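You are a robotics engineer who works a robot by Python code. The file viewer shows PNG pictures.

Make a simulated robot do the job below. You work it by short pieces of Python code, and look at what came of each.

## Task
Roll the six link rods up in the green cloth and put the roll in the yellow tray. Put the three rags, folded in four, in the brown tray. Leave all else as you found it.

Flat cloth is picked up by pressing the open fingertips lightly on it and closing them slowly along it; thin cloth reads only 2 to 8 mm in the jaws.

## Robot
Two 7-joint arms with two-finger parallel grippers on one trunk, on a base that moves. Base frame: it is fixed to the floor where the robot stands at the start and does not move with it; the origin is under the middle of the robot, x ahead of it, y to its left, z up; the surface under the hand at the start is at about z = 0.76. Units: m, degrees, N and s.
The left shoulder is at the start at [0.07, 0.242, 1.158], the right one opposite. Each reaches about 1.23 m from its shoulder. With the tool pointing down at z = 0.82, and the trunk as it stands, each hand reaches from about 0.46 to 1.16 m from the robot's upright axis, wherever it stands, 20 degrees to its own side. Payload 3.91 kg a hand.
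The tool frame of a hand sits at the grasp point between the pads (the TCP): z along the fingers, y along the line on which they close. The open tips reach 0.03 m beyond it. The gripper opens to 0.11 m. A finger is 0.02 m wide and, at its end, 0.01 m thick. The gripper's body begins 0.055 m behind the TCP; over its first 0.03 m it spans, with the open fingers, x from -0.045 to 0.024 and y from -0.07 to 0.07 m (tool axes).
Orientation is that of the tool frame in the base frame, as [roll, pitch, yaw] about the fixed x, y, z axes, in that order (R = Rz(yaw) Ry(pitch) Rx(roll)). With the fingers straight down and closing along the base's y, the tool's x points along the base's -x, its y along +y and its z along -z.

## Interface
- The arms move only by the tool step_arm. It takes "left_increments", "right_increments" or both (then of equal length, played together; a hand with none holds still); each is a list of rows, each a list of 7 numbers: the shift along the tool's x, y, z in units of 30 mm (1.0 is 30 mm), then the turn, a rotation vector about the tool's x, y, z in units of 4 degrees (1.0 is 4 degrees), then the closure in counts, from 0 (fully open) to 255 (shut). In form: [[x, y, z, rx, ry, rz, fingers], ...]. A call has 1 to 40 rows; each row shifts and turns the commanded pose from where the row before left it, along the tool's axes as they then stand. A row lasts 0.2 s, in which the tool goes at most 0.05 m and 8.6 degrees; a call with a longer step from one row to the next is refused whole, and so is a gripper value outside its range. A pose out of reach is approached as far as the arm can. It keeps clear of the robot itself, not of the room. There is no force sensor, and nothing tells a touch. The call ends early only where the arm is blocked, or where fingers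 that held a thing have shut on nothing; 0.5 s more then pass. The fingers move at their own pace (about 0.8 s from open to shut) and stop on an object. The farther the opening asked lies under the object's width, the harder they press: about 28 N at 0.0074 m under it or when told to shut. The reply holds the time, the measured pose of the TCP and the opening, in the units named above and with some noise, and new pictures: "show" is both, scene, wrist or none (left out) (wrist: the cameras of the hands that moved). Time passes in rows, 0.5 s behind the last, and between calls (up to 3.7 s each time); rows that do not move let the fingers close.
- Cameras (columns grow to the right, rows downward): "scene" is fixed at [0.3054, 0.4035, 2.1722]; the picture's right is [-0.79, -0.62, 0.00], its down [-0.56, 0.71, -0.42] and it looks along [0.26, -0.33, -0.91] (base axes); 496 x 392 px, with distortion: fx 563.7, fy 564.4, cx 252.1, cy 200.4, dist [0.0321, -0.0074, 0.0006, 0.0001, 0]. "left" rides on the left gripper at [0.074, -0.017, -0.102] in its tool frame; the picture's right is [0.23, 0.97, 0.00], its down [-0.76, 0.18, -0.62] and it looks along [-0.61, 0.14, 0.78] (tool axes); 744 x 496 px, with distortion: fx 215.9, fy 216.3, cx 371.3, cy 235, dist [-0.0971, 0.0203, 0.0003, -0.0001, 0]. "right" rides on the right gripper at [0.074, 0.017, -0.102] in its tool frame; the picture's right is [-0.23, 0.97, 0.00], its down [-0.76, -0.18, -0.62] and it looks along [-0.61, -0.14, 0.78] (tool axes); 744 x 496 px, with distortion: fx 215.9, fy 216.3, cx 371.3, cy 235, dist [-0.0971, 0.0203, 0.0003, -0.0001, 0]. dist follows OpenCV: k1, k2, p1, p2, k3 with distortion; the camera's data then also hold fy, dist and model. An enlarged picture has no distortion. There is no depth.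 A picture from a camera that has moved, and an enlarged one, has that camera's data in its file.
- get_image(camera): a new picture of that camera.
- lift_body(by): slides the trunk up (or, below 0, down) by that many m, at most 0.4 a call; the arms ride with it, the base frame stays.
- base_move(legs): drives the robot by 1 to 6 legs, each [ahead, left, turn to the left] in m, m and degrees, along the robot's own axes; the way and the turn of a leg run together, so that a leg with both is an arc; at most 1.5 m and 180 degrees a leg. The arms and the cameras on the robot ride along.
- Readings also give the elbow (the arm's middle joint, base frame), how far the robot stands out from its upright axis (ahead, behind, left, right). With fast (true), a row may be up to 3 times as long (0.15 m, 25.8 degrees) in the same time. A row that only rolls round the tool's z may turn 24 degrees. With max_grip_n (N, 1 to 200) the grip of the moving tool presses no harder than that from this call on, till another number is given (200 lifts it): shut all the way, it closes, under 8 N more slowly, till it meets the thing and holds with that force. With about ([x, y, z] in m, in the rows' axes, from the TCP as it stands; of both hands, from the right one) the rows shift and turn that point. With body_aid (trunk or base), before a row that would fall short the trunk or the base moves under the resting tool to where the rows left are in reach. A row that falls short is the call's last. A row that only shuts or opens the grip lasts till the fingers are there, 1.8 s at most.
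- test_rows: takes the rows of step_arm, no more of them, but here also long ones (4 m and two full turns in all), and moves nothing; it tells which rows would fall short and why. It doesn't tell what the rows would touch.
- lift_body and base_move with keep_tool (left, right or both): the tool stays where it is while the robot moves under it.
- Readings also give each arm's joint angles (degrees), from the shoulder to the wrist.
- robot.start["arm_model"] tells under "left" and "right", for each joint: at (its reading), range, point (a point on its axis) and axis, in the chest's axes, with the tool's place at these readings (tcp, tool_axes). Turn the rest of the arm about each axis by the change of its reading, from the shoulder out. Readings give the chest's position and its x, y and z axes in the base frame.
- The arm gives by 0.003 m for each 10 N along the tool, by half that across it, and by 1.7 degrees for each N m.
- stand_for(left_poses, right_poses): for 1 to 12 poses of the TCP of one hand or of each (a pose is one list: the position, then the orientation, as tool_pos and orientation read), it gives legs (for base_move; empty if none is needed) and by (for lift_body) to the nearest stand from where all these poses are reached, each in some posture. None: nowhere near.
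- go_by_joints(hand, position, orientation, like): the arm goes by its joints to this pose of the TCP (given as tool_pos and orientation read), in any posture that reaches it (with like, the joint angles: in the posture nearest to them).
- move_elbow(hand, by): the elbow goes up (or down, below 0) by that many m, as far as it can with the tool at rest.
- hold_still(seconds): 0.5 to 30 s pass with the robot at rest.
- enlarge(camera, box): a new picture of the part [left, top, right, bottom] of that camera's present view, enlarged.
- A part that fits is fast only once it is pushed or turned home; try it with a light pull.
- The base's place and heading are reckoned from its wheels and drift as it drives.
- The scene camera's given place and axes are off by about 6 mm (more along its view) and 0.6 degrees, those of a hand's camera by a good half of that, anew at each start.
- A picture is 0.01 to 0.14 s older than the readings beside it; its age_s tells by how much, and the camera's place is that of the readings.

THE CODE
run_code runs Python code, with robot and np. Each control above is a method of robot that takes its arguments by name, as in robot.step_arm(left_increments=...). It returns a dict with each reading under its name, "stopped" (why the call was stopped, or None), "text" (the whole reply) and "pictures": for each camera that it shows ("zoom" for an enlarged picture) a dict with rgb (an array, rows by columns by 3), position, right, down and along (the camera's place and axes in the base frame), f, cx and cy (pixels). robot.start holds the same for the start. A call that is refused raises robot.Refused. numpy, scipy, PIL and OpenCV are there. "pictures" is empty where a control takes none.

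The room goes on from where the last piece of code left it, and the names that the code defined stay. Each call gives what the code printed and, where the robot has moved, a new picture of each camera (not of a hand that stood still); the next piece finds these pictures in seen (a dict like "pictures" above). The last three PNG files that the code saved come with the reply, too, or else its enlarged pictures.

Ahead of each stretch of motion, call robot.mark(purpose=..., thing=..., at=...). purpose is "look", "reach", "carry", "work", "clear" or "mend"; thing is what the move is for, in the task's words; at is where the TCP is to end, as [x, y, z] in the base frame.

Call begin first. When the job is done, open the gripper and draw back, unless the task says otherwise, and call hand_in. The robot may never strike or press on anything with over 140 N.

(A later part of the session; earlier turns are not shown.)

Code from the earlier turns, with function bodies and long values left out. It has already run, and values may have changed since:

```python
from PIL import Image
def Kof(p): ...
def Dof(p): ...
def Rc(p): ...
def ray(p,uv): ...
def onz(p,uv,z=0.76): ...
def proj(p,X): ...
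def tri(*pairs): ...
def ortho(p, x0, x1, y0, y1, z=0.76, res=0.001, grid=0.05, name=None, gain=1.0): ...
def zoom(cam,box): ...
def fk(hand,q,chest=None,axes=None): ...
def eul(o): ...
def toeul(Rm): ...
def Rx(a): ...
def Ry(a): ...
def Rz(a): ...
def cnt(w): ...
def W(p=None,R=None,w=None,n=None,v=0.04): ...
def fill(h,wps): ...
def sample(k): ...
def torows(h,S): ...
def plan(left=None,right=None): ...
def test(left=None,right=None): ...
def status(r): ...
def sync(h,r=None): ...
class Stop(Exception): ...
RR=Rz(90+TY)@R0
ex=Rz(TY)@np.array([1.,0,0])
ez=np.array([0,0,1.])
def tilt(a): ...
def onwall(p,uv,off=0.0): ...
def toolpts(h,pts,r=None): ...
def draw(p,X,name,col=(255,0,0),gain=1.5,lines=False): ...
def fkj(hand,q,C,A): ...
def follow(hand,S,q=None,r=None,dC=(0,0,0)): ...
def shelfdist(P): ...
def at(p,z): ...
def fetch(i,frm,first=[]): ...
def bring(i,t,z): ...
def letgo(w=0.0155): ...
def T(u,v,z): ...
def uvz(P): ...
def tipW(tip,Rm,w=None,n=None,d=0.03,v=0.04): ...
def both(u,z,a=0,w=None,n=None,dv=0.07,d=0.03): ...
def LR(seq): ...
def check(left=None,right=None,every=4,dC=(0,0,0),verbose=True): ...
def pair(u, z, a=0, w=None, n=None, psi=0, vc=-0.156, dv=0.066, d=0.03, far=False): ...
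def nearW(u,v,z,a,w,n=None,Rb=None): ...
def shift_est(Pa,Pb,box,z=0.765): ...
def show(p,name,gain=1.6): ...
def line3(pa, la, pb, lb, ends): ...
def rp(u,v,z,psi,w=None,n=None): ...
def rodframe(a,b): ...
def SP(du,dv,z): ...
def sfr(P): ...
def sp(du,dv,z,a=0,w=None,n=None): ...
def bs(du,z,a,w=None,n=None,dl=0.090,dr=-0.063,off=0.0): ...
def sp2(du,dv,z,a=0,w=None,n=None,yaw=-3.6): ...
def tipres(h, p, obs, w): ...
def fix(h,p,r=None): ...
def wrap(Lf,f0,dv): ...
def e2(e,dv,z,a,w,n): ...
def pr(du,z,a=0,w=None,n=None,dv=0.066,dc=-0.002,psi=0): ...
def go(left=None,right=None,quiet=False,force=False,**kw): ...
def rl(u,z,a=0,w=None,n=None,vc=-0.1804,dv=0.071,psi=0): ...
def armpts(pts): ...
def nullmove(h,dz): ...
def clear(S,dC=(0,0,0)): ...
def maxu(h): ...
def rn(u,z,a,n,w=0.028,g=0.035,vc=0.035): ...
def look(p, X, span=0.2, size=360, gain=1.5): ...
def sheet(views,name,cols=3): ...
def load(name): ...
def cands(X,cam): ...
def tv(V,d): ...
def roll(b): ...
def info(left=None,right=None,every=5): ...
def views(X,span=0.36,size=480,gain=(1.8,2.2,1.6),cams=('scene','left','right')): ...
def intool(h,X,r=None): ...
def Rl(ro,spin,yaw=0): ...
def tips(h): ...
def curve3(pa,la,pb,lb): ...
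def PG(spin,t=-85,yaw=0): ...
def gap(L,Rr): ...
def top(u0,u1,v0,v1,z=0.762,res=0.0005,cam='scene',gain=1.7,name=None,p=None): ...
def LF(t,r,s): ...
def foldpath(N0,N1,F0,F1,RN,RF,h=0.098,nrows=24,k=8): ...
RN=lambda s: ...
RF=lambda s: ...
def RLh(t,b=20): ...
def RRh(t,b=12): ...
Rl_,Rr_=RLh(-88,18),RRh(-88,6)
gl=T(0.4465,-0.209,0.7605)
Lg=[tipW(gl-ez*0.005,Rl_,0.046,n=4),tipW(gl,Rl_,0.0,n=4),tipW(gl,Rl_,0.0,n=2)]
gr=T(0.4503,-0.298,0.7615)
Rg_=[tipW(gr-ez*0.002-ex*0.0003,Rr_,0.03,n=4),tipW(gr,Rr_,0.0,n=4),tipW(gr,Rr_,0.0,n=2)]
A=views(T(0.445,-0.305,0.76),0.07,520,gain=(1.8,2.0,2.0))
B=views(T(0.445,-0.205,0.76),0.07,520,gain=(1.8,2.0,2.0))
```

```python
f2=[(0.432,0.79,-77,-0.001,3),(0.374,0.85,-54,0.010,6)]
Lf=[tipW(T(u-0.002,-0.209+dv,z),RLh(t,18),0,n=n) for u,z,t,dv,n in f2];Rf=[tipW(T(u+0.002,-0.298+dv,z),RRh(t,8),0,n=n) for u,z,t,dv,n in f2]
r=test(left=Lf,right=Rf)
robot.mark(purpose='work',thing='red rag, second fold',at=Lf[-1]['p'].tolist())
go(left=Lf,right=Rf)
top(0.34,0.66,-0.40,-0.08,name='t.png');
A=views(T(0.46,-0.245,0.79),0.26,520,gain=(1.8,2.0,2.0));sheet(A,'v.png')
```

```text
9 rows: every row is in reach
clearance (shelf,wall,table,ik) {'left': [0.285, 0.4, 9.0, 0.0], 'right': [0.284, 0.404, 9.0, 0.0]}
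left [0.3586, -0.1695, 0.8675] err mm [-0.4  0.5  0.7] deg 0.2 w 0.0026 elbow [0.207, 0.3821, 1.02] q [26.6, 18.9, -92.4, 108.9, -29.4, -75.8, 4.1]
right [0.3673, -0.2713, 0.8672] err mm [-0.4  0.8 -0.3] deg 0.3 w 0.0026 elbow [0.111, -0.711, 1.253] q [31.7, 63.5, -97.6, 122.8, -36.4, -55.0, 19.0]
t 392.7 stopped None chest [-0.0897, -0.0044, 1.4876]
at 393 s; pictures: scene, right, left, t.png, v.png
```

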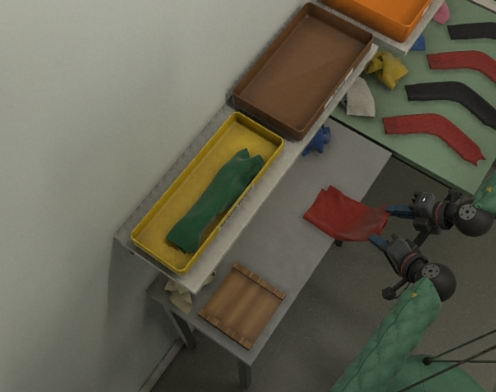

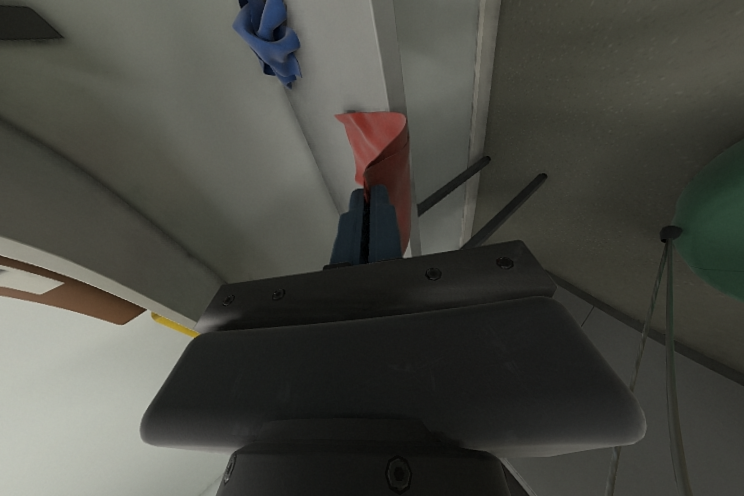

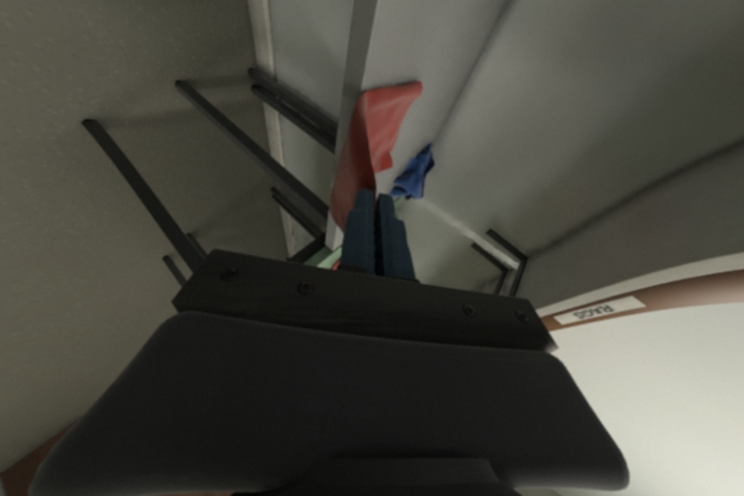

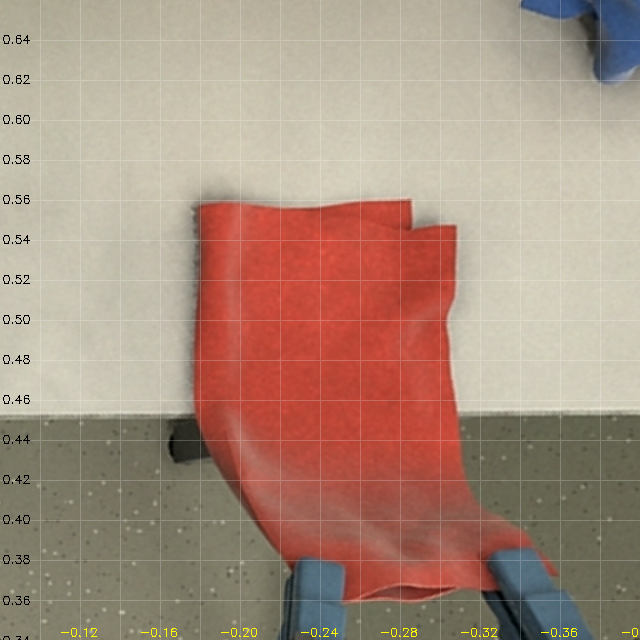

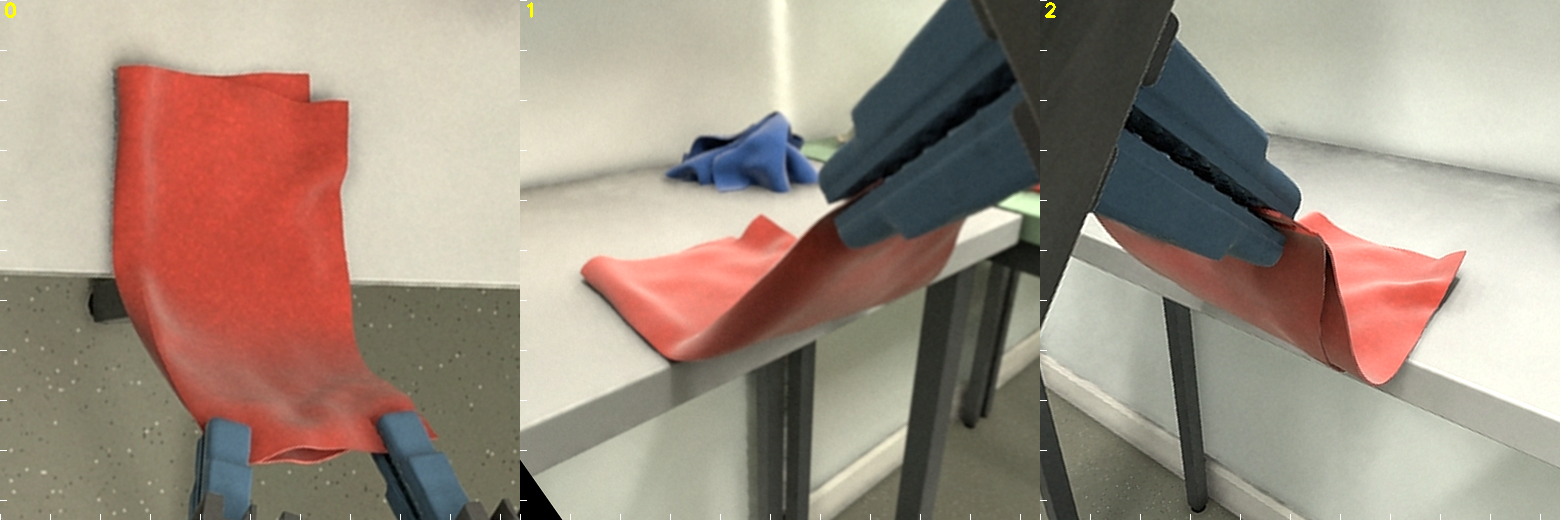

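```python
f2=[(0.369,0.862,-50,0.012,2),(0.405,0.876,-32,0.016,3),(0.45,0.873,-12,0.019,3),(0.49,0.85,3,0.021,3),(0.515,0.812,12,0.021,3)]
Lf=[tipW(T(u-0.002,-0.209+dv,z),RLh(t,18),0,n=n) for u,z,t,dv,n in f2];Rf=[tipW(T(u+0.002,-0.298+dv,z),RRh(t,12),0,n=n) for u,z,t,dv,n in f2]
r=test(left=Lf,right=Rf)
robot.mark(purpose='work',thing='red rag, second fold',at=Lf[-1]['p'].tolist())
go(left=Lf,right=Rf)
A=views(T(0.49,-0.235,0.775),0.20,520,gain=(1.8,2.0,2.0));sheet(A,'v.png')
```

```text
14 rows: every row is in reach
clearance (shelf,wall,table,ik) {'left': [0.052, 0.162, 0.109, 0.0], 'right': [0.033, 0.158, 0.114, 0.0]}
left [0.5276, -0.1488, 0.84] err mm [-0.5  0.7  0.1] deg 0.2 w 0.0026 elbow [0.307, 0.347, 1.074] q [37.4, 15.0, -70.5, 86.0, 58.0, -75.6, -24.5]
right [0.5389, -0.2533, 0.8388] err mm [ 0.8  0.3 -1.9] deg 0.3 w 0.0027 elbow [0.327, -0.616, 1.319] q [66.3, 47.0, -109.7, 95.3, 86.9, -54.3, -45.3]
t 396.9 stopped None chest [-0.0832, -0.0041, 1.488]
at 397 s; pictures: scene, right, left, v.png
```

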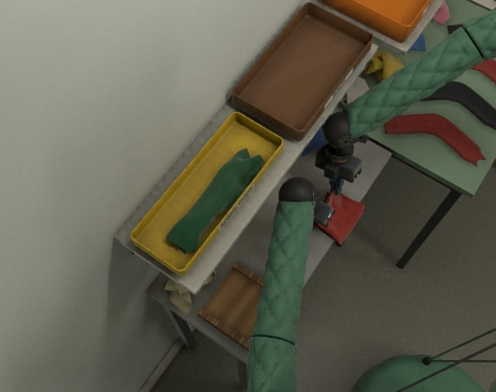

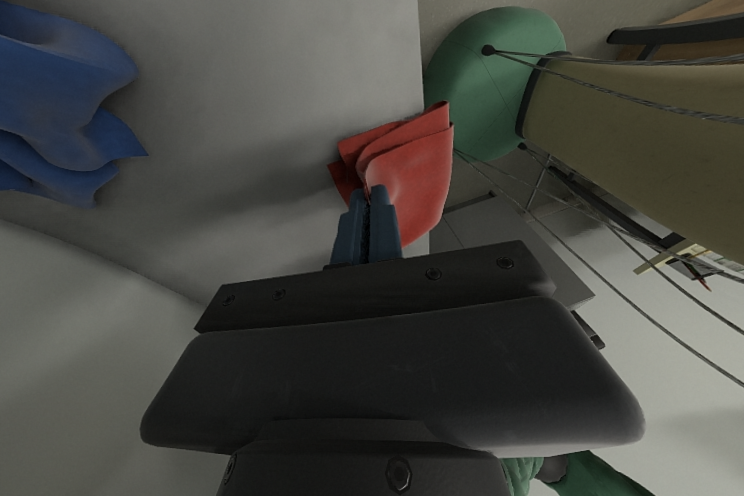

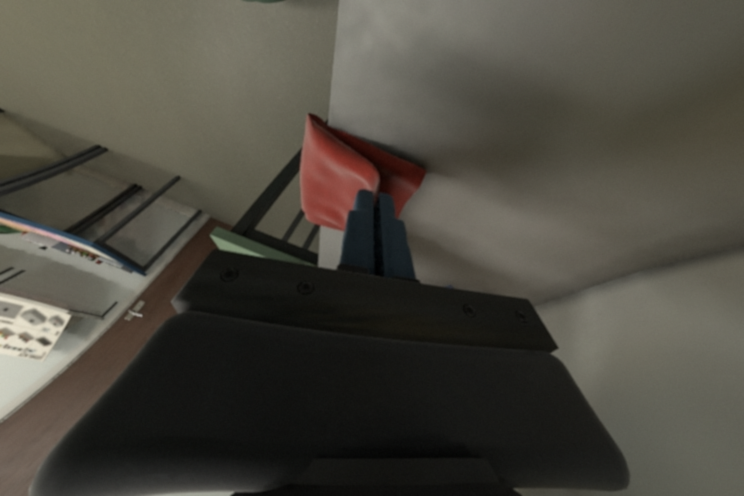

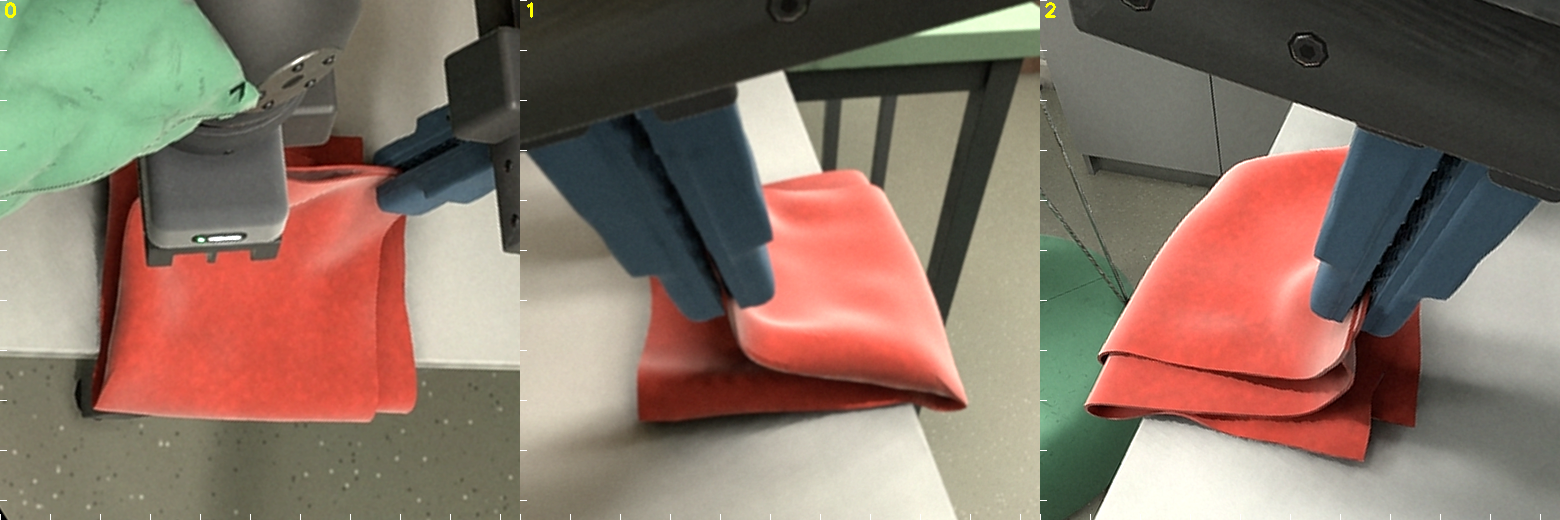

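```python
print(uvz(np.ravel(onz(A[1],(119,421),0.765))).round(4),uvz(np.ravel(onz(A[2],(375,427),0.761))).round(4),uvz(np.ravel(onz(A[0],(362,138),0.761))).round(4),uvz(np.ravel(onz(A[2],(326,461),0.765))).round(4))
print(uvz(tips('left')).round(4),uvz(tips('right')).round(4))
for uv in [(97,408),(372,421),(412,412)]: print(uvz(np.ravel(onz(A[0],uv,0.765))).round(4))
```

```text
[ 0.5436 -0.1788  0.765 ] [ 0.5405 -0.2865  0.761 ] [ 0.5419 -0.2852  0.761 ] [ 0.5266 -0.3032  0.765 ]
[ 0.5124 -0.1872  0.8121] [ 0.5178 -0.2766  0.8101]
[ 0.4318 -0.1718  0.765 ]
[ 0.43   -0.2873  0.765 ]
[ 0.434  -0.3047  0.765 ]
at 397 s; pictures: none, as the robot has not moved
```

```python
Ld=[tipW(T(0.522,-0.189,0.777),RLh(14,18),0,n=3),tipW(T(0.524,-0.189,0.778),RLh(14,18),0.022,n=2),tipW(T(0.522,-0.18,0.825),RLh(6,18),0.026,n=3)]
Rd=[tipW(T(0.524,-0.278,0.775),RRh(14,12),0,n=3),tipW(T(0.526,-0.278,0.776),RRh(14,12),0.022,n=2),tipW(T(0.522,-0.283,0.823),RRh(6,12),0.026,n=3)]
Lw=[tipW(T(0.56,-0.11,0.85),RLh(-14,12),0.03,n=5),tipW(T(0.62,-0.04,0.855),RLh(-26,5),0.03,n=5),tipW(T(0.65,-0.01,0.85),RLh(-30,2),0.03,n=4)]
Rw=[tipW(T(0.45,-0.27,0.84),RRh(-28,8),0.04,n=5),tipW(T(0.395,-0.25,0.805),RRh(-62,4),0.05,n=5),tipW(T(0.40,-0.243,0.762),RRh(-86,0),0.056,n=4)]
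info(left=Ld+Lw,right=Rd+Rw,every=8);r=test(left=Ld+Lw,right=Rd+Rw)
if 'every row is in reach' in r['text']:
    robot.mark(purpose='work',thing='red rag, second fold',at=Rd[0]['p'].tolist())
    go(left=Ld,right=Rd,quiet=True)
    robot.mark(purpose='reach',thing='red rag, folded in four',at=Rw[-1]['p'].tolist())
    go(left=Lw,right=Rw)
    a=top(0.38,0.60,-0.36,-0.12);b=top(0.56,0.78,-0.52,-0.12,z=1.188);Image.fromarray(np.hstack([a[:440],b[:440]])).save('t.png')
    A=views(T(0.46,-0.24,0.765),0.17,520,gain=(1.8,2.0,2.0));sheet(A,'v.png')
```

```text
left rows 22 clear [0.045, 0.107, 0.071, 0.0]
   0 [ 0.523 -0.179  0.822] el [0.33 0.32 1.07] wr [ 0.56 -0.12  1.  ] q [ 37.  14. -70.  82.  59. -74. -27.] e 0.000
   8 [ 0.527 -0.163  0.861] el [0.33 0.35 1.08] wr [ 0.53 -0.11  1.04] q [ 38.  18. -72.  91.  50. -73. -22.] e 0.000
   16 [ 0.597 -0.048  0.882] el [0.33 0.43 1.12] wr [ 0.52 -0.03  1.05] q [ 41.  27. -76.  99.  25. -72. -16.] e 0.000
   21 [ 0.635 -0.009  0.876] el [0.34 0.45 1.13] wr [ 0.54 -0.    1.04] q [ 41.  29. -77.  97.  19. -71. -15.] e 0.000
right rows 22 clear [0.035, 0.144, 0.074, 0.0]
   0 [ 0.526 -0.284  0.822] el [ 0.3  -0.63  1.3 ] wr [ 0.57 -0.32  1.  ] q [  65.   45. -110.   92.   88.  -54.  -47.] e 0.000
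   8 [ 0.516 -0.288  0.857] el [ 0.28 -0.66  1.33] wr [ 0.51 -0.32  1.04] q [  67.   51. -111.  102.   70.  -47.  -35.] e 0.000
   16 [ 0.373 -0.256  0.831] el [ 0.13 -0.68  1.21] wr [ 0.22 -0.27  0.94] q [  36.   56. -103.  117.  -35.  -62.   21.] e 0.000
   21 [ 0.37  -0.243  0.764] el [ 0.11 -0.61  1.11] wr [ 0.18 -0.24  0.78] q [  26.   45. -102.   97.  -70.  -81.   38.] e 0.000
22 rows: every row is in reach
clearance (shelf,wall,table,ik) {'left': [0.045, 0.107, 0.128, 0.0], 'right': [0.093, 0.201, 0.148, 0.0]}
left [0.634, 0.0263, 0.8763] err mm [-0.5 -0.2  0.3] deg 0.3 w 0.0306 elbow [0.3071, 0.469, 1.125] q [41.5, 28.6, -76.4, 97.3, 18.6, -72.3, -15.3]
right [0.383, -0.2215, 0.7631] err mm [-0.1  0.5 -1. ] deg 0.1 w 0.0559 elbow [0.139, -0.599, 1.115] q [25.3, 44.9, -101.5, 97.7, -70.8, -80.8, 38.0]
t 404.1 stopped None chest [-0.0866, -0.0022, 1.4874]
at 404 s; pictures: scene, right, left, t.png, v.png
```

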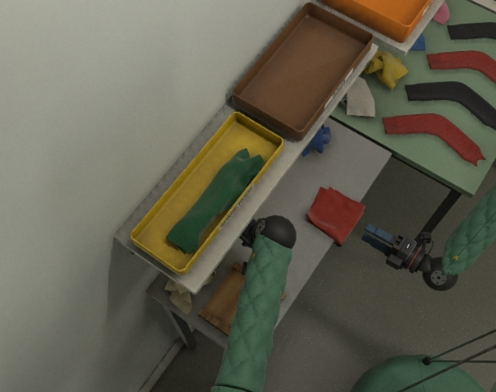

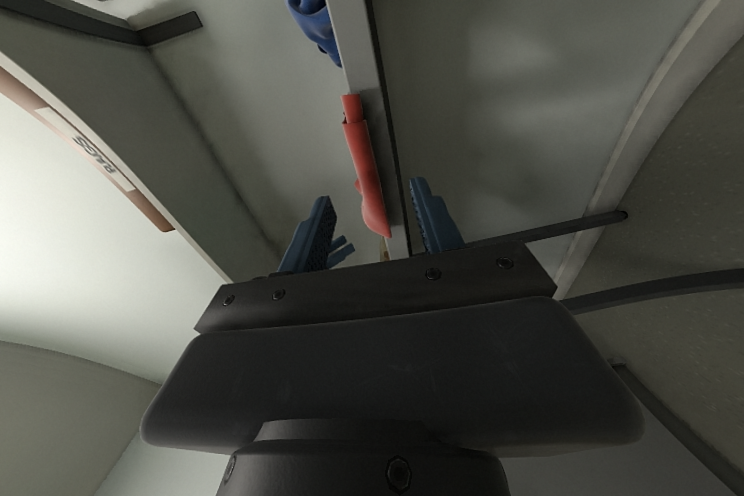

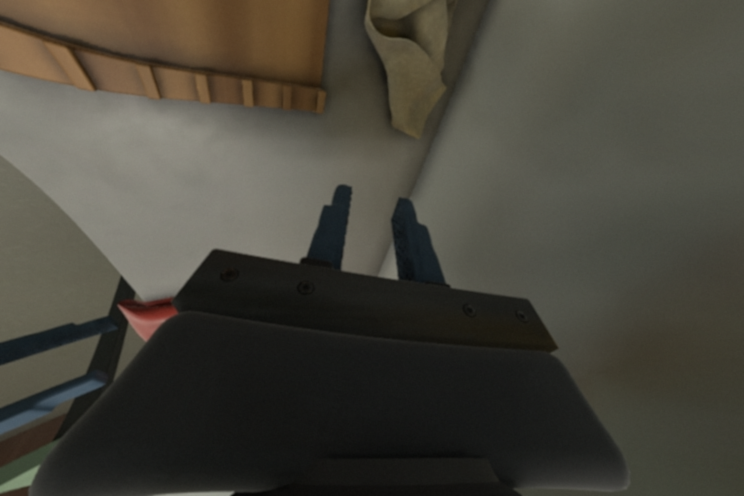

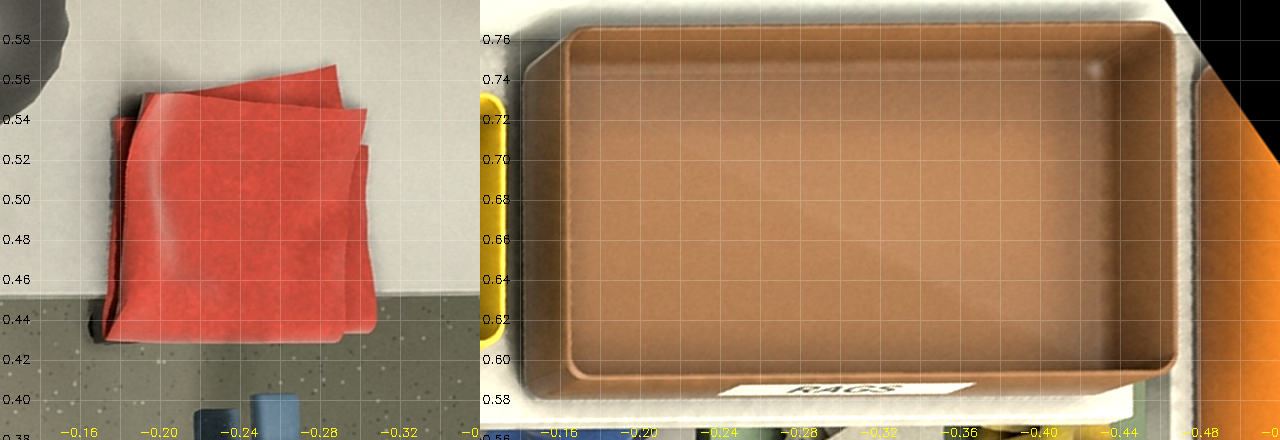

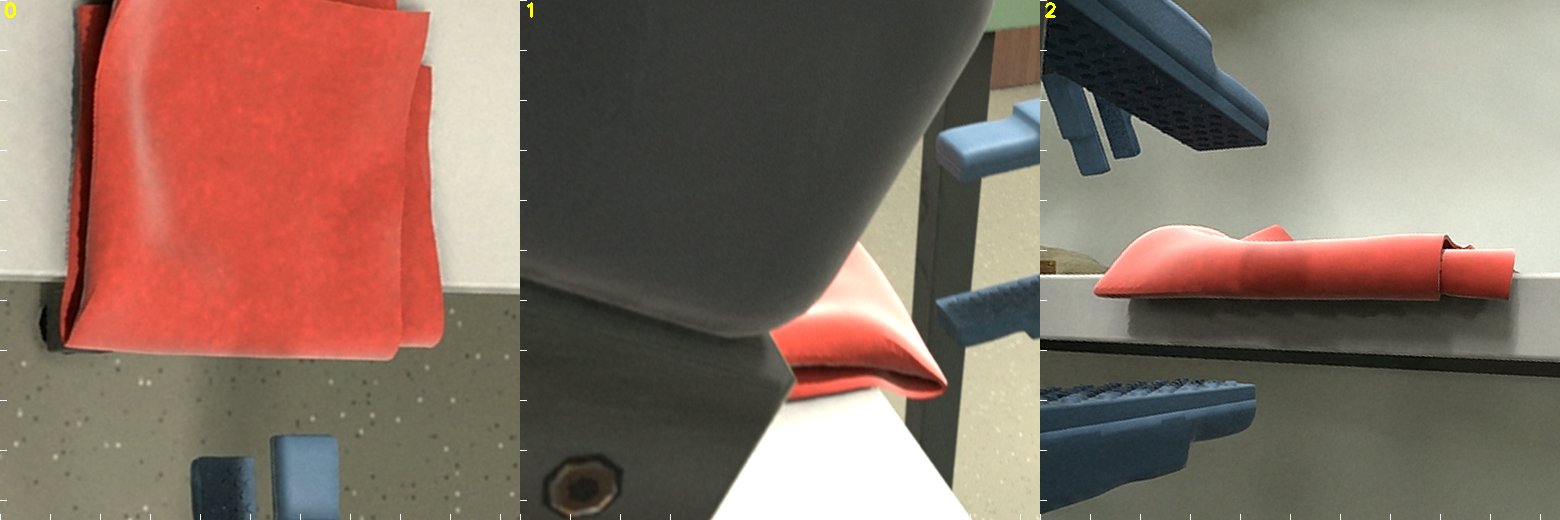

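```python
Rp=RRh(-87,0);g=T(0.4495,-0.243,0.7625)
robot.mark(purpose='reach',thing='red rag, folded in four',at=(g-0.03*Rp[:,2]).tolist())
go(right=[tipW(g-ez*0.001,Rp,0.042,n=4),tipW(g,Rp,0.0,n=4),tipW(g,Rp,0.0,n=2)],max_grip_n=25)
Rc_=[tipW(T(0.447,-0.245,0.80),RRh(-80,0),0,n=3),tipW(T(0.445,-0.27,0.92),RRh(-66,0),0,n=5),tipW(T(0.455,-0.33,1.13),RRh(-58,0),0,n=7),tipW(T(0.50,-0.385,1.325),RRh(-55,0),0,n=8)]
info(right=Rc_,every=4);r=test(right=Rc_)
```

```text
clearance (shelf,wall,table,ik) {'right': [0.358, 0.408, 9.0, 0.0]}
left [0.6334, 0.0264, 0.876] err mm [-1.1 -0.1  0. ] deg 0.3 w 0.0306 elbow [0.3071, 0.469, 1.125] q [41.4, 28.7, -76.4, 97.3, 18.5, -72.4, -15.2]
right [0.4325, -0.2187, 0.763] err mm [ 0.   0.5 -1.1] deg 0.3 w 0.0049 elbow [0.158, -0.588, 1.114] q [27.4, 43.4, -99.9, 94.7, -69.5, -78.5, 38.8]
t 407.4 stopped None chest [-0.0864, -0.0019, 1.4874]
right rows 23 clear [0.161, 0.305, 0.627, 0.043]
   0 [ 0.419 -0.243  0.775] el [ 0.13 -0.61  1.12] wr [ 0.23 -0.24  0.79] q [  28.   45. -100.   97.  -67.  -76.   37.] e 0.000
   4 [ 0.417 -0.252  0.849] el [ 0.12 -0.66  1.17] wr [ 0.23 -0.25  0.9 ] q [ 32.  52. -99. 111. -53. -71.  26.] e 0.000
   8 [ 0.418 -0.277  0.961] el [ 0.11 -0.71  1.25] wr [ 0.25 -0.28  1.04] q [ 38.  61. -97. 127. -35. -68.  15.] e 0.000
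   12 [ 0.424 -0.313  1.087] el [ 0.08 -0.75  1.34] wr [ 0.26 -0.31  1.18] q [ 47.  71. -93. 139. -17. -66.   5.] e 0.000
   16 [ 0.437 -0.345  1.199] el [ 0.13 -0.76  1.52] wr [ 0.31 -0.35  1.29] q [ 109.   71. -144.  141.   -2.  -61.   14.] e 0.035
   20 [ 0.46  -0.373  1.298] el [ 0.06 -0.77  1.55] wr [ 0.34 -0.39  1.4 ] q [ 127.   77. -144.  141.   21.  -55.   -3.] e 0.040
   22 [ 0.475 -0.385  1.342] el [ 0.04 -0.78  1.55] wr [ 0.35 -0.4   1.45] q [ 135.   79. -144.  141.   32.  -55.  -11.] e 0.027
23 rows: right hand would fall short: row 16, 17, 18, 19, 20, 21, 22 (row 16: joint 4 at its end (1 is at the shoulder); short by 0.01 m and 0.0 degrees; the last pose is in reach with the trunk moved by -0.15 m; with body_aid the robot looks for a place from which the rows are in reach)
at 407 s; pictures: scene, right
```

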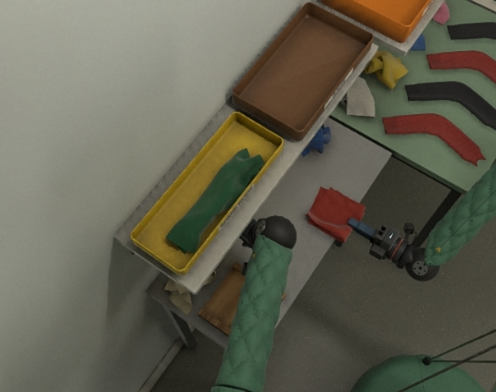

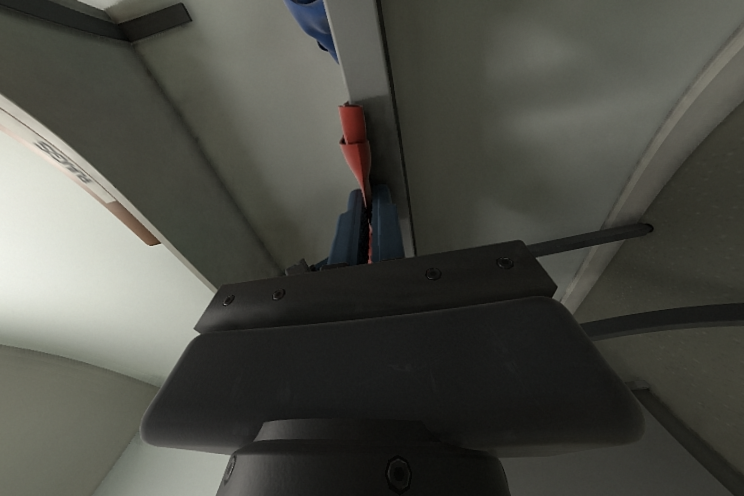

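```python
Rc1=[tipW(T(0.449,-0.245,0.80),RRh(-80,0),0,n=3),tipW(T(0.465,-0.28,0.91),RRh(-62,0),0,n=5),tipW(T(0.485,-0.335,1.04),RRh(-48,0),0,n=5)]
Rc2=[tipW(T(0.50,-0.38,1.18),RRh(-38,0),0,n=5),tipW(T(0.53,-0.39,1.315),RRh(-38,0),0,n=5),tipW(T(0.62,-0.39,1.325),RRh(-45,0),0,n=4),tipW(T(0.70,-0.39,1.27),RRh(-52,0),0,n=4),tipW(T(0.63,-0.39,1.168),RRh(-25,0),0,n=6)]
info(right=Rc1+Rc2,every=4);r=test(right=Rc1+Rc2)
robot.mark(purpose='carry',thing='red rag, to the brown tray',at=Rc2[-1]['p'].tolist())
go(right=Rc1)
A=views(T(0.51,-0.335,0.99),0.22,520,gain=(1.8,2.0,2.0));sheet(A,'v.png')
```

```text
right rows 37 clear [0.042, 0.088, 0.333, 0.0]
   0 [ 0.42  -0.243  0.775] el [ 0.13 -0.61  1.12] wr [ 0.23 -0.24  0.79] q [  28.   45. -100.   97.  -67.  -76.   37.] e 0.000
   4 [ 0.424 -0.254  0.847] el [ 0.13 -0.66  1.18] wr [ 0.24 -0.25  0.9 ] q [ 32.  52. -98. 111. -51. -70.  26.] e 0.000
   8 [ 0.443 -0.29   0.95 ] el [ 0.12 -0.71  1.27] wr [ 0.28 -0.29  1.05] q [ 41.  61. -96. 125. -26. -64.  12.] e 0.000
   12 [ 0.463 -0.335  1.06 ] el [ 0.1  -0.75  1.36] wr [ 0.32 -0.33  1.19] q [ 54.  71. -93. 134.   3. -61.  -3.] e 0.000
   16 [ 0.477 -0.375  1.175] el [ 0.07 -0.77  1.43] wr [ 0.35 -0.37  1.32] q [ 66.  78. -89. 138.  32. -62. -18.] e 0.000
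   20 [ 0.496 -0.388  1.302] el [ 0.06 -0.78  1.46] wr [ 0.38 -0.39  1.45] q [ 77.  79. -82. 138.  53. -69. -28.] e 0.000
   24 [ 0.55  -0.39   1.344] el [ 0.1  -0.77  1.46] wr [ 0.42 -0.39  1.49] q [ 80.  76. -79. 133.  54. -69. -31.] e 0.000
   28 [ 0.648 -0.39   1.325] el [ 0.16 -0.75  1.44] wr [ 0.51 -0.39  1.45] q [ 78.  69. -80. 123.  45. -62. -30.] e 0.000
   32 [ 0.673 -0.39   1.258] el [ 0.18 -0.74  1.43] wr [ 0.54 -0.39  1.4 ] q [ 75.  65. -83. 117.  46. -61. -32.] e 0.000
   36 [ 0.617 -0.39   1.195] el [ 0.18 -0.74  1.42] wr [ 0.54 -0.39  1.37] q [ 75.  66. -86. 117.  60. -68. -37.] e 0.000
37 rows: every row is in reach
clearance (shelf,wall,table,ik) {'right': [0.107, 0.307, 0.36, 0.0]}
left [0.6333, 0.0264, 0.8761] err mm [-1.2 -0.1  0.1] deg 0.3 w 0.0306 elbow [0.306, 0.47, 1.125] q [41.4, 28.8, -76.4, 97.5, 18.5, -72.3, -15.2]
right [0.4804, -0.3078, 1.0595] err mm [-0.3  0.8 -0.6] deg 0.2 w 0.0048 elbow [0.1389, -0.743, 1.361] q [53.6, 71.1, -93.6, 134.7, 1.8, -61.1, -1.9]
t 410.5 stopped None chest [-0.0864, -0.0036, 1.4871]
at 411 s; pictures: scene, right, v.png
```

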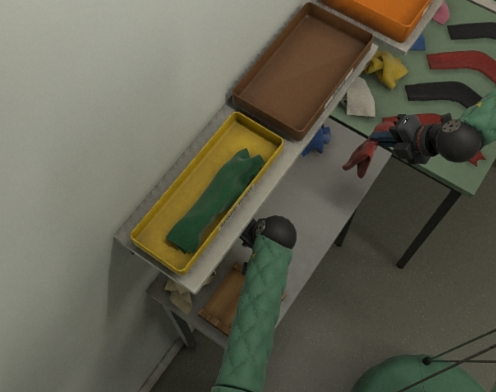

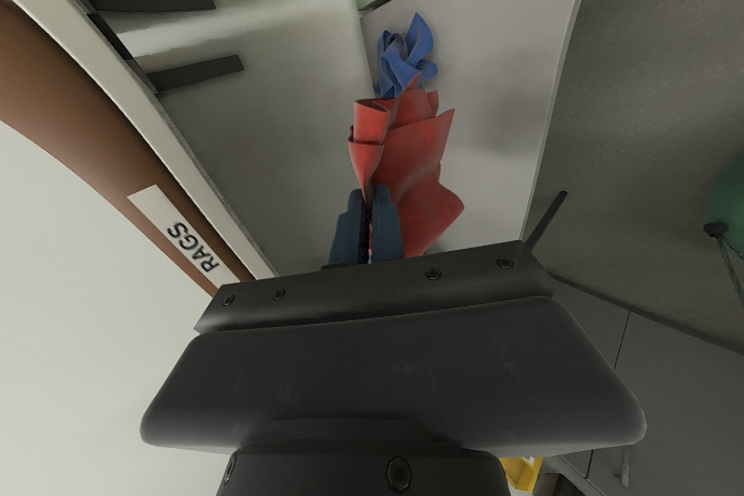

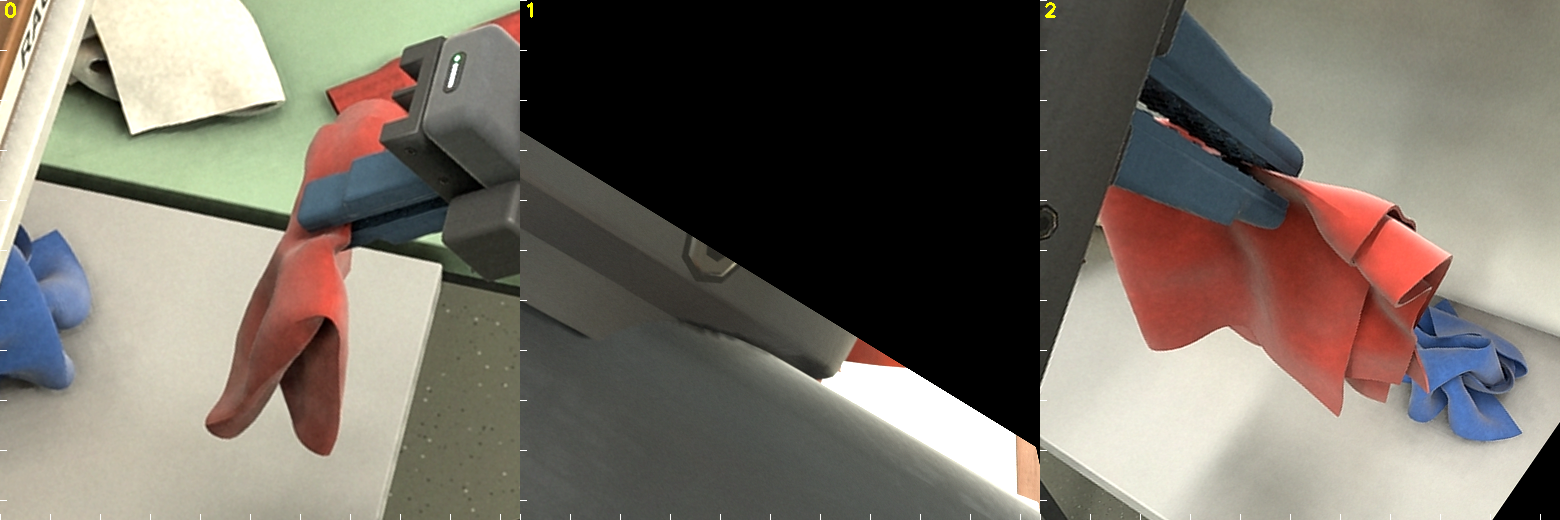

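```python
def RT(lean,yaw=-90): return Rz(yaw)@tilt(-lean)@RR
Rc2=[tipW(T(0.495,-0.375,1.18),RT(38,-8),0,n=5),tipW(T(0.52,-0.39,1.32),RT(32,-30),0,n=6),tipW(T(0.62,-0.405,1.335),RT(26,-68),0,n=6),tipW(T(0.678,-0.412,1.285),RT(25,-90),0,n=5)]
lay=[(-0.40,1.266,25,2),(-0.365,1.25,27,3),(-0.30,1.212,28,4),(-0.24,1.182,22,4),(-0.200,1.168,12,4)]
Rc3=[tipW(T(0.678,v,z),RT(le),0,n=n) for v,z,le,n in lay]
info(right=Rc2+Rc3,every=4);r=test(right=Rc2+Rc3)
if 'every row is in reach' in r['text']:
    robot.mark(purpose='carry',thing='red rag, to the brown tray',at=Rc3[-1]['p'].tolist())
    go(right=Rc2)
    A=views(T(0.678,-0.40,1.21),0.24,520,gain=(1.5,2.0,1.6));sheet(A,'v.png')
```

```text
right rows 39 clear [0.044, 0.052, 0.419, 0.0]
   0 [ 0.465 -0.345  1.091] el [ 0.1  -0.76  1.37] wr [ 0.33 -0.34  1.22] q [ 57.  72. -92. 136.  10. -62.  -5.] e 0.000
   4 [ 0.477 -0.372  1.204] el [ 0.09 -0.77  1.42] wr [ 0.36 -0.36  1.35] q [ 68.  76. -86. 139.  36. -72. -13.] e 0.000
   8 [ 0.493 -0.379  1.316] el [ 0.13 -0.76  1.45] wr [ 0.39 -0.34  1.47] q [ 78.  72. -79. 138.  54. -89.  -6.] e 0.000
   12 [ 0.535 -0.385  1.354] el [ 0.19 -0.74  1.46] wr [ 0.46 -0.32  1.52] q [  82.   65.  -76.  130.   61. -103.    8.] e 0.000
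   16 [ 0.615 -0.393  1.362] el [ 0.27 -0.69  1.45] wr [ 0.58 -0.32  1.53] q [  82.   56.  -75.  114.   66. -112.   26.] e 0.000
   20 [ 0.674 -0.399  1.324] el [ 0.31 -0.66  1.44] wr [ 0.67 -0.32  1.5 ] q [  81.   50.  -77.  102.   66. -114.   38.] e 0.000
   24 [ 0.678 -0.378  1.287] el [ 0.32 -0.65  1.42] wr [ 0.68 -0.3   1.46] q [  80.   48.  -80.  101.   66. -113.   44.] e 0.000
   28 [ 0.678 -0.319  1.258] el [ 0.35 -0.61  1.41] wr [ 0.68 -0.23  1.43] q [  79.   43.  -82.  101.   65. -114.   50.] e 0.000
   32 [ 0.678 -0.255  1.222] el [ 0.38 -0.58  1.39] wr [ 0.68 -0.17  1.39] q [  77.   38.  -82.  100.   66. -112.   55.] e 0.000
   36 [ 0.678 -0.209  1.202] el [ 0.39 -0.56  1.37] wr [ 0.68 -0.15  1.38] q [  74.   36.  -80.   99.   68. -107.   57.] e 0.000
   38 [ 0.678 -0.194  1.197] el [ 0.38 -0.56  1.36] wr [ 0.68 -0.15  1.38] q [  73.   36.  -78.   99.   70. -104.   57.] e 0.000
39 rows: every row is in reach
clearance (shelf,wall,table,ik) {'right': [0.096, 0.052, 0.419, 0.0]}
left [0.6341, 0.0267, 0.8759] err mm [-0.4  0.2 -0.1] deg 0.3 w 0.0306 elbow [0.307, 0.471, 1.126] q [41.7, 28.9, -76.7, 97.9, 18.6, -72.6, -14.9]
right [0.6993, -0.3596, 1.3113] err mm [ 0.1  1.3 -0.9] deg 0.1 w 0.0036 elbow [0.339, -0.642, 1.498] q [92.0, 51.2, -92.0, 102.6, 73.4, -107.4, 45.3]
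t 416.7 stopped None chest [-0.0827, -0.0027, 1.4858]
at 417 s; pictures: scene, right, v.png
```

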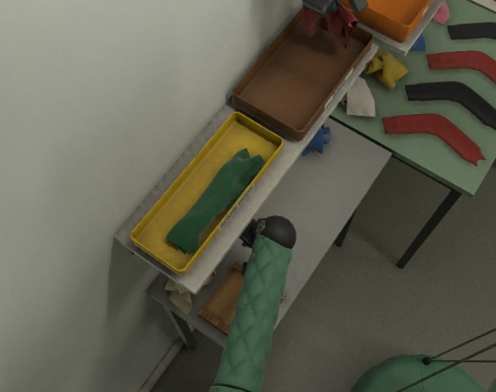

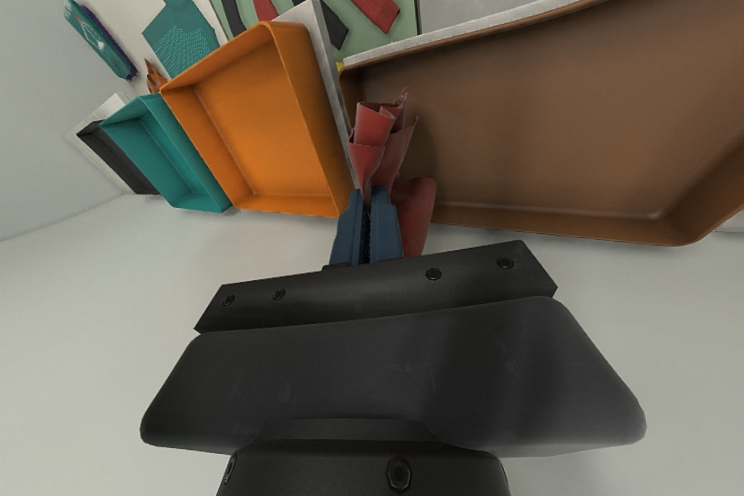

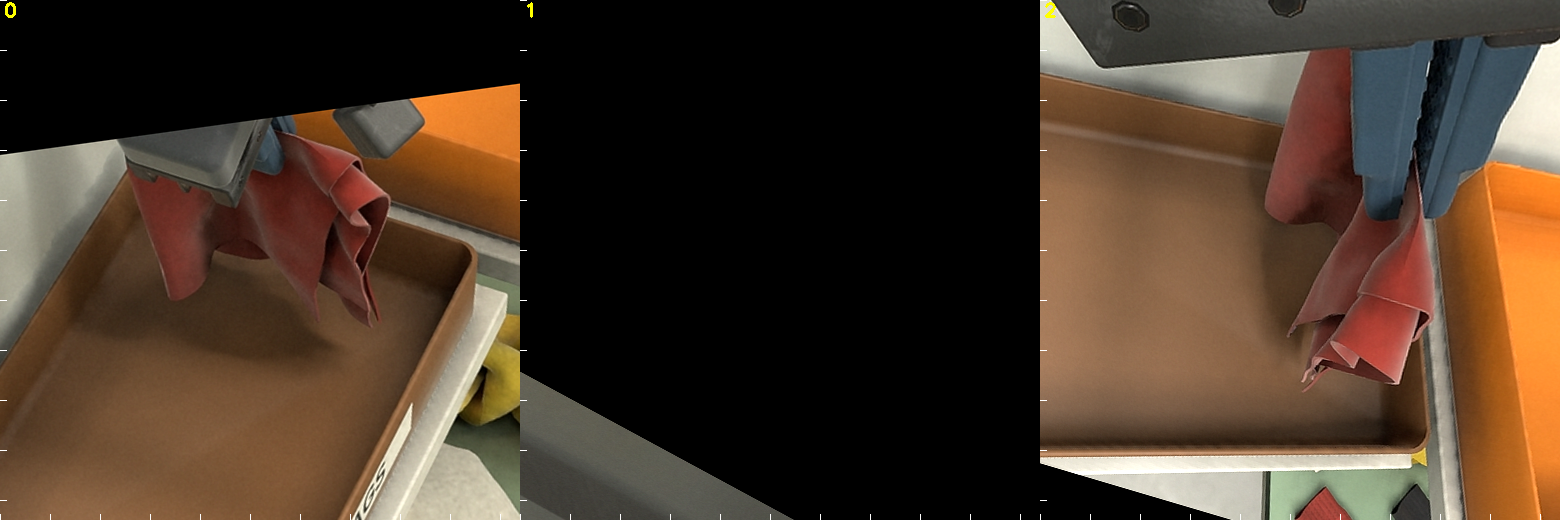

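```python
for d in [{0:(318,322),2:(247,337)},{0:(371,327),2:(262,390)},{0:(178,300),2:(237,218)}]:
    X,e=tv(A,d);print(uvz(X).round(4),e)
print(uvz(tips('right')))
# tray floor height and corners from two views
for d in [{0:(470,247),2:(385,447)}]:
    X,e=tv(A,d);print('rim corner',uvz(X).round(4),e)
```

```text
[ 0.6495 -0.4041  1.175 ] [0.5, 0.5]
[ 0.6244 -0.4112  1.1761] [1.6, 1.6]
[ 0.7221 -0.4015  1.1601] [0.4, 0.4]
[ 0.6781 -0.4108  1.2841]
rim corner [ 0.5979 -0.4695  1.1868] [2.2, 2.2]
at 417 s; pictures: none, as the robot has not moved
```

```python
lay=[(-0.375,1.273,25,3),(-0.335,1.253,26,3),(-0.285,1.217,26,3),(-0.24,1.188,22,3)]
Rc3=[tipW(T(0.679,v,z),RT(le),0,n=n) for v,z,le,n in lay]
robot.mark(purpose='carry',thing='red rag, lay it in the brown tray',at=Rc3[-1]['p'].tolist())
go(right=Rc3)
A=views(T(0.678,-0.29,1.165),0.22,780,gain=(1.5,2.0,1.6),cams=('scene','right'));sheet(A,'v.png',2)
```

```text
clearance (shelf,wall,table,ik) {'right': [0.051, 0.051, 0.481, 0.0]}
left [0.6339, 0.0269, 0.8762] err mm [-0.6  0.4  0.2] deg 0.3 w 0.0306 elbow [0.307, 0.47, 1.127] q [41.6, 28.8, -76.8, 97.8, 18.4, -72.5, -14.8]
right [0.6909, -0.1893, 1.215] err mm [ 0.2  1.2 -0.8] deg 0.3 w 0.0036 elbow [0.424, -0.543, 1.486] q [90.4, 37.3, -100.2, 101.3, 77.3, -99.4, 60.7]
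t 420.0 stopped None chest [-0.082, -0.0011, 1.488]
at 420 s; pictures: scene, right, v.png
```

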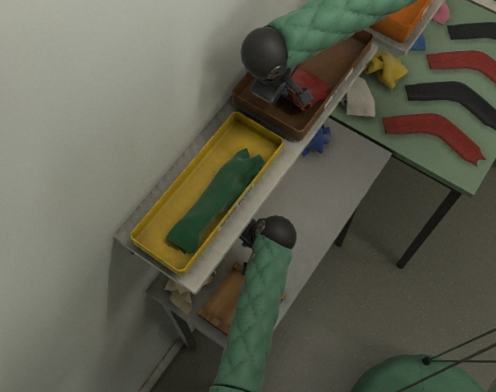

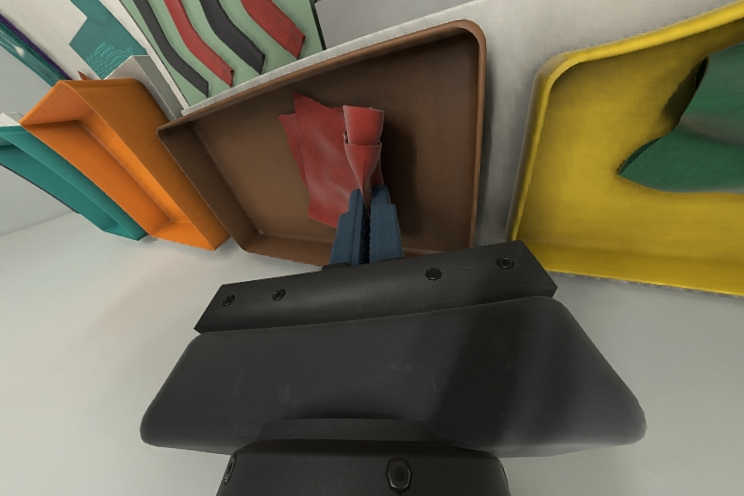

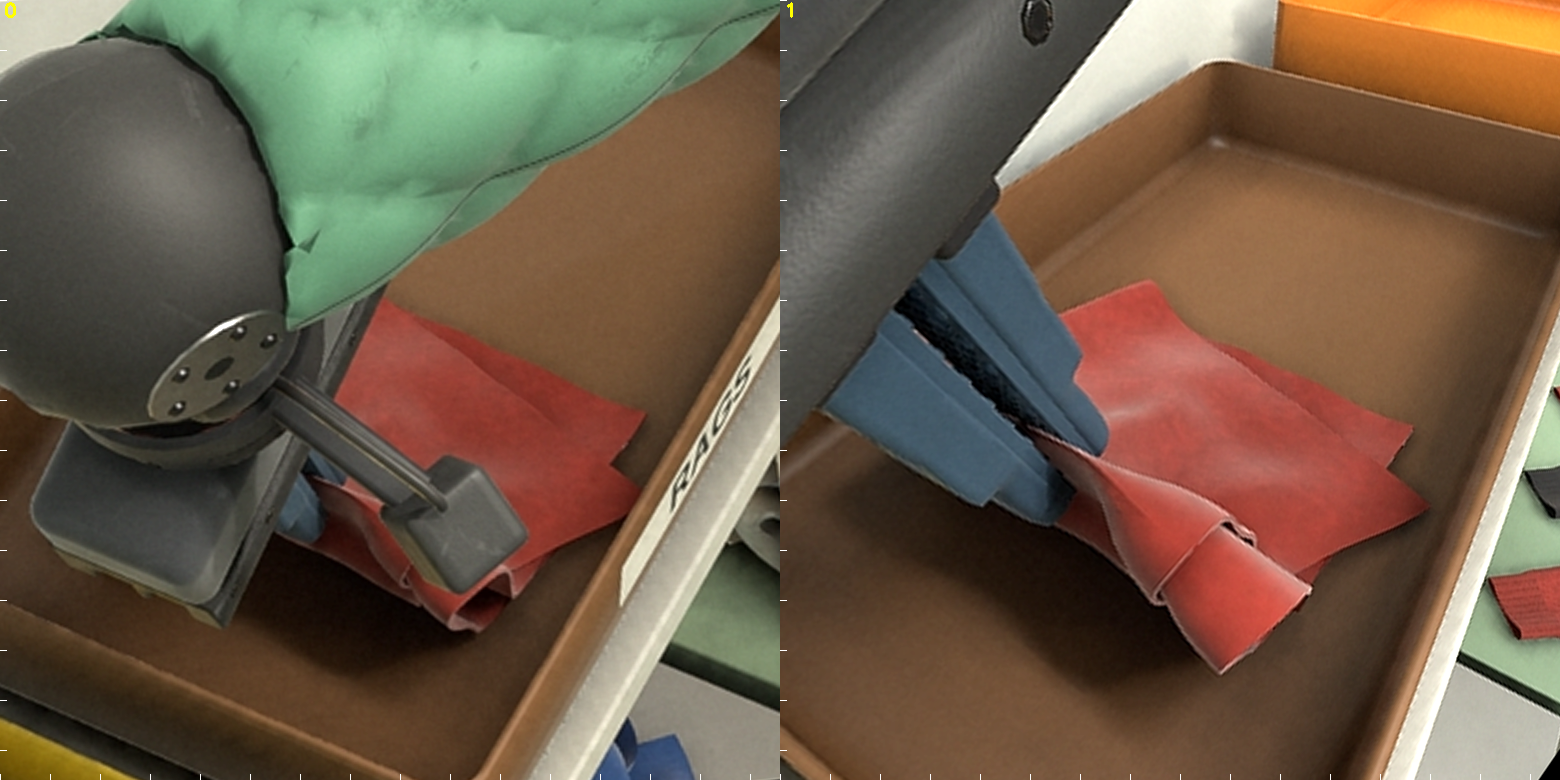

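```python
Rq=RT(20)
robot.mark(purpose='carry',thing='red rag, lay it in the brown tray',at=(T(0.679,-0.209,1.168)-0.03*Rq[:,2]).tolist())
go(right=[tipW(T(0.680,-0.209,1.168),Rq,0,n=3)],quiet=True)
seq=[tipW(T(0.680,-0.209,1.170),Rq,0.024,n=2),tipW(T(0.680,-0.197,1.198),Rq,0.028,n=3),tipW(T(0.66,-0.195,1.245),RT(18,-82),0.03,n=2),tipW(T(0.55,-0.26,1.255),RT(15,-50),0.034,n=5),tipW(T(0.45,-0.33,1.17),RT(10,-20),0.036,n=5)]
info(right=seq);r=test(right=seq)
robot.mark(purpose='clear',thing='red rag, in the brown tray',at=seq[-1]['p'].tolist())
go(right=seq)
top(0.56,0.79,-0.50,-0.12,z=1.16,name='t.png',gain=1.4);
A=views(T(0.70,0.12,0.78),0.28,780,gain=(1.8,2.4,1.6),cams=('scene','left'));sheet(A,'v.png',2)
```

```text
right rows 17 clear [0.036, 0.05, 0.465, 0.0]
   0 [ 0.68  -0.199  1.197] el [ 0.41 -0.55  1.46] wr [ 0.68 -0.13  1.38] q [ 88.  35. -99.  99.  77. -98.  62.] e 0.000
   5 [ 0.673 -0.186  1.252] el [ 0.41 -0.55  1.49] wr [ 0.67 -0.12  1.43] q [  91.   35.  -97.  102.   80. -100.   59.] e 0.000
   10 [ 0.568 -0.238  1.284] el [ 0.33 -0.65  1.51] wr [ 0.54 -0.19  1.47] q [ 94.  48. -97. 121.  77. -95.  35.] e 0.000
   15 [ 0.464 -0.313  1.225] el [ 0.2  -0.73  1.48] wr [ 0.43 -0.3   1.41] q [  90.   65. -101.  134.   72.  -83.    3.] e 0.000
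   16 [ 0.445 -0.328  1.2  ] el [ 0.17 -0.75  1.47] wr [ 0.41 -0.32  1.39] q [  89.   68. -102.  135.   70.  -80.   -4.] e 0.000
17 rows: every row is in reach
clearance (shelf,wall,table,ik) {'right': [0.036, 0.05, 0.465, 0.0]}
left [0.6342, 0.0269, 0.8759] err mm [-0.3  0.4 -0.1] deg 0.3 w 0.0306 elbow [0.308, 0.471, 1.127] q [41.7, 28.9, -76.7, 97.5, 18.7, -72.3, -15.0]
right [0.4625, -0.3021, 1.1984] err mm [-0.2  0.8 -1.1] deg 0.2 w 0.0355 elbow [0.204, -0.733, 1.477] q [89.6, 68.3, -103.1, 136.0, 69.6, -80.1, -3.0]
t 426.5 stopped None chest [-0.0852, -0.0034, 1.4865]
at 426 s; pictures: scene, right, t.png, v.png
```

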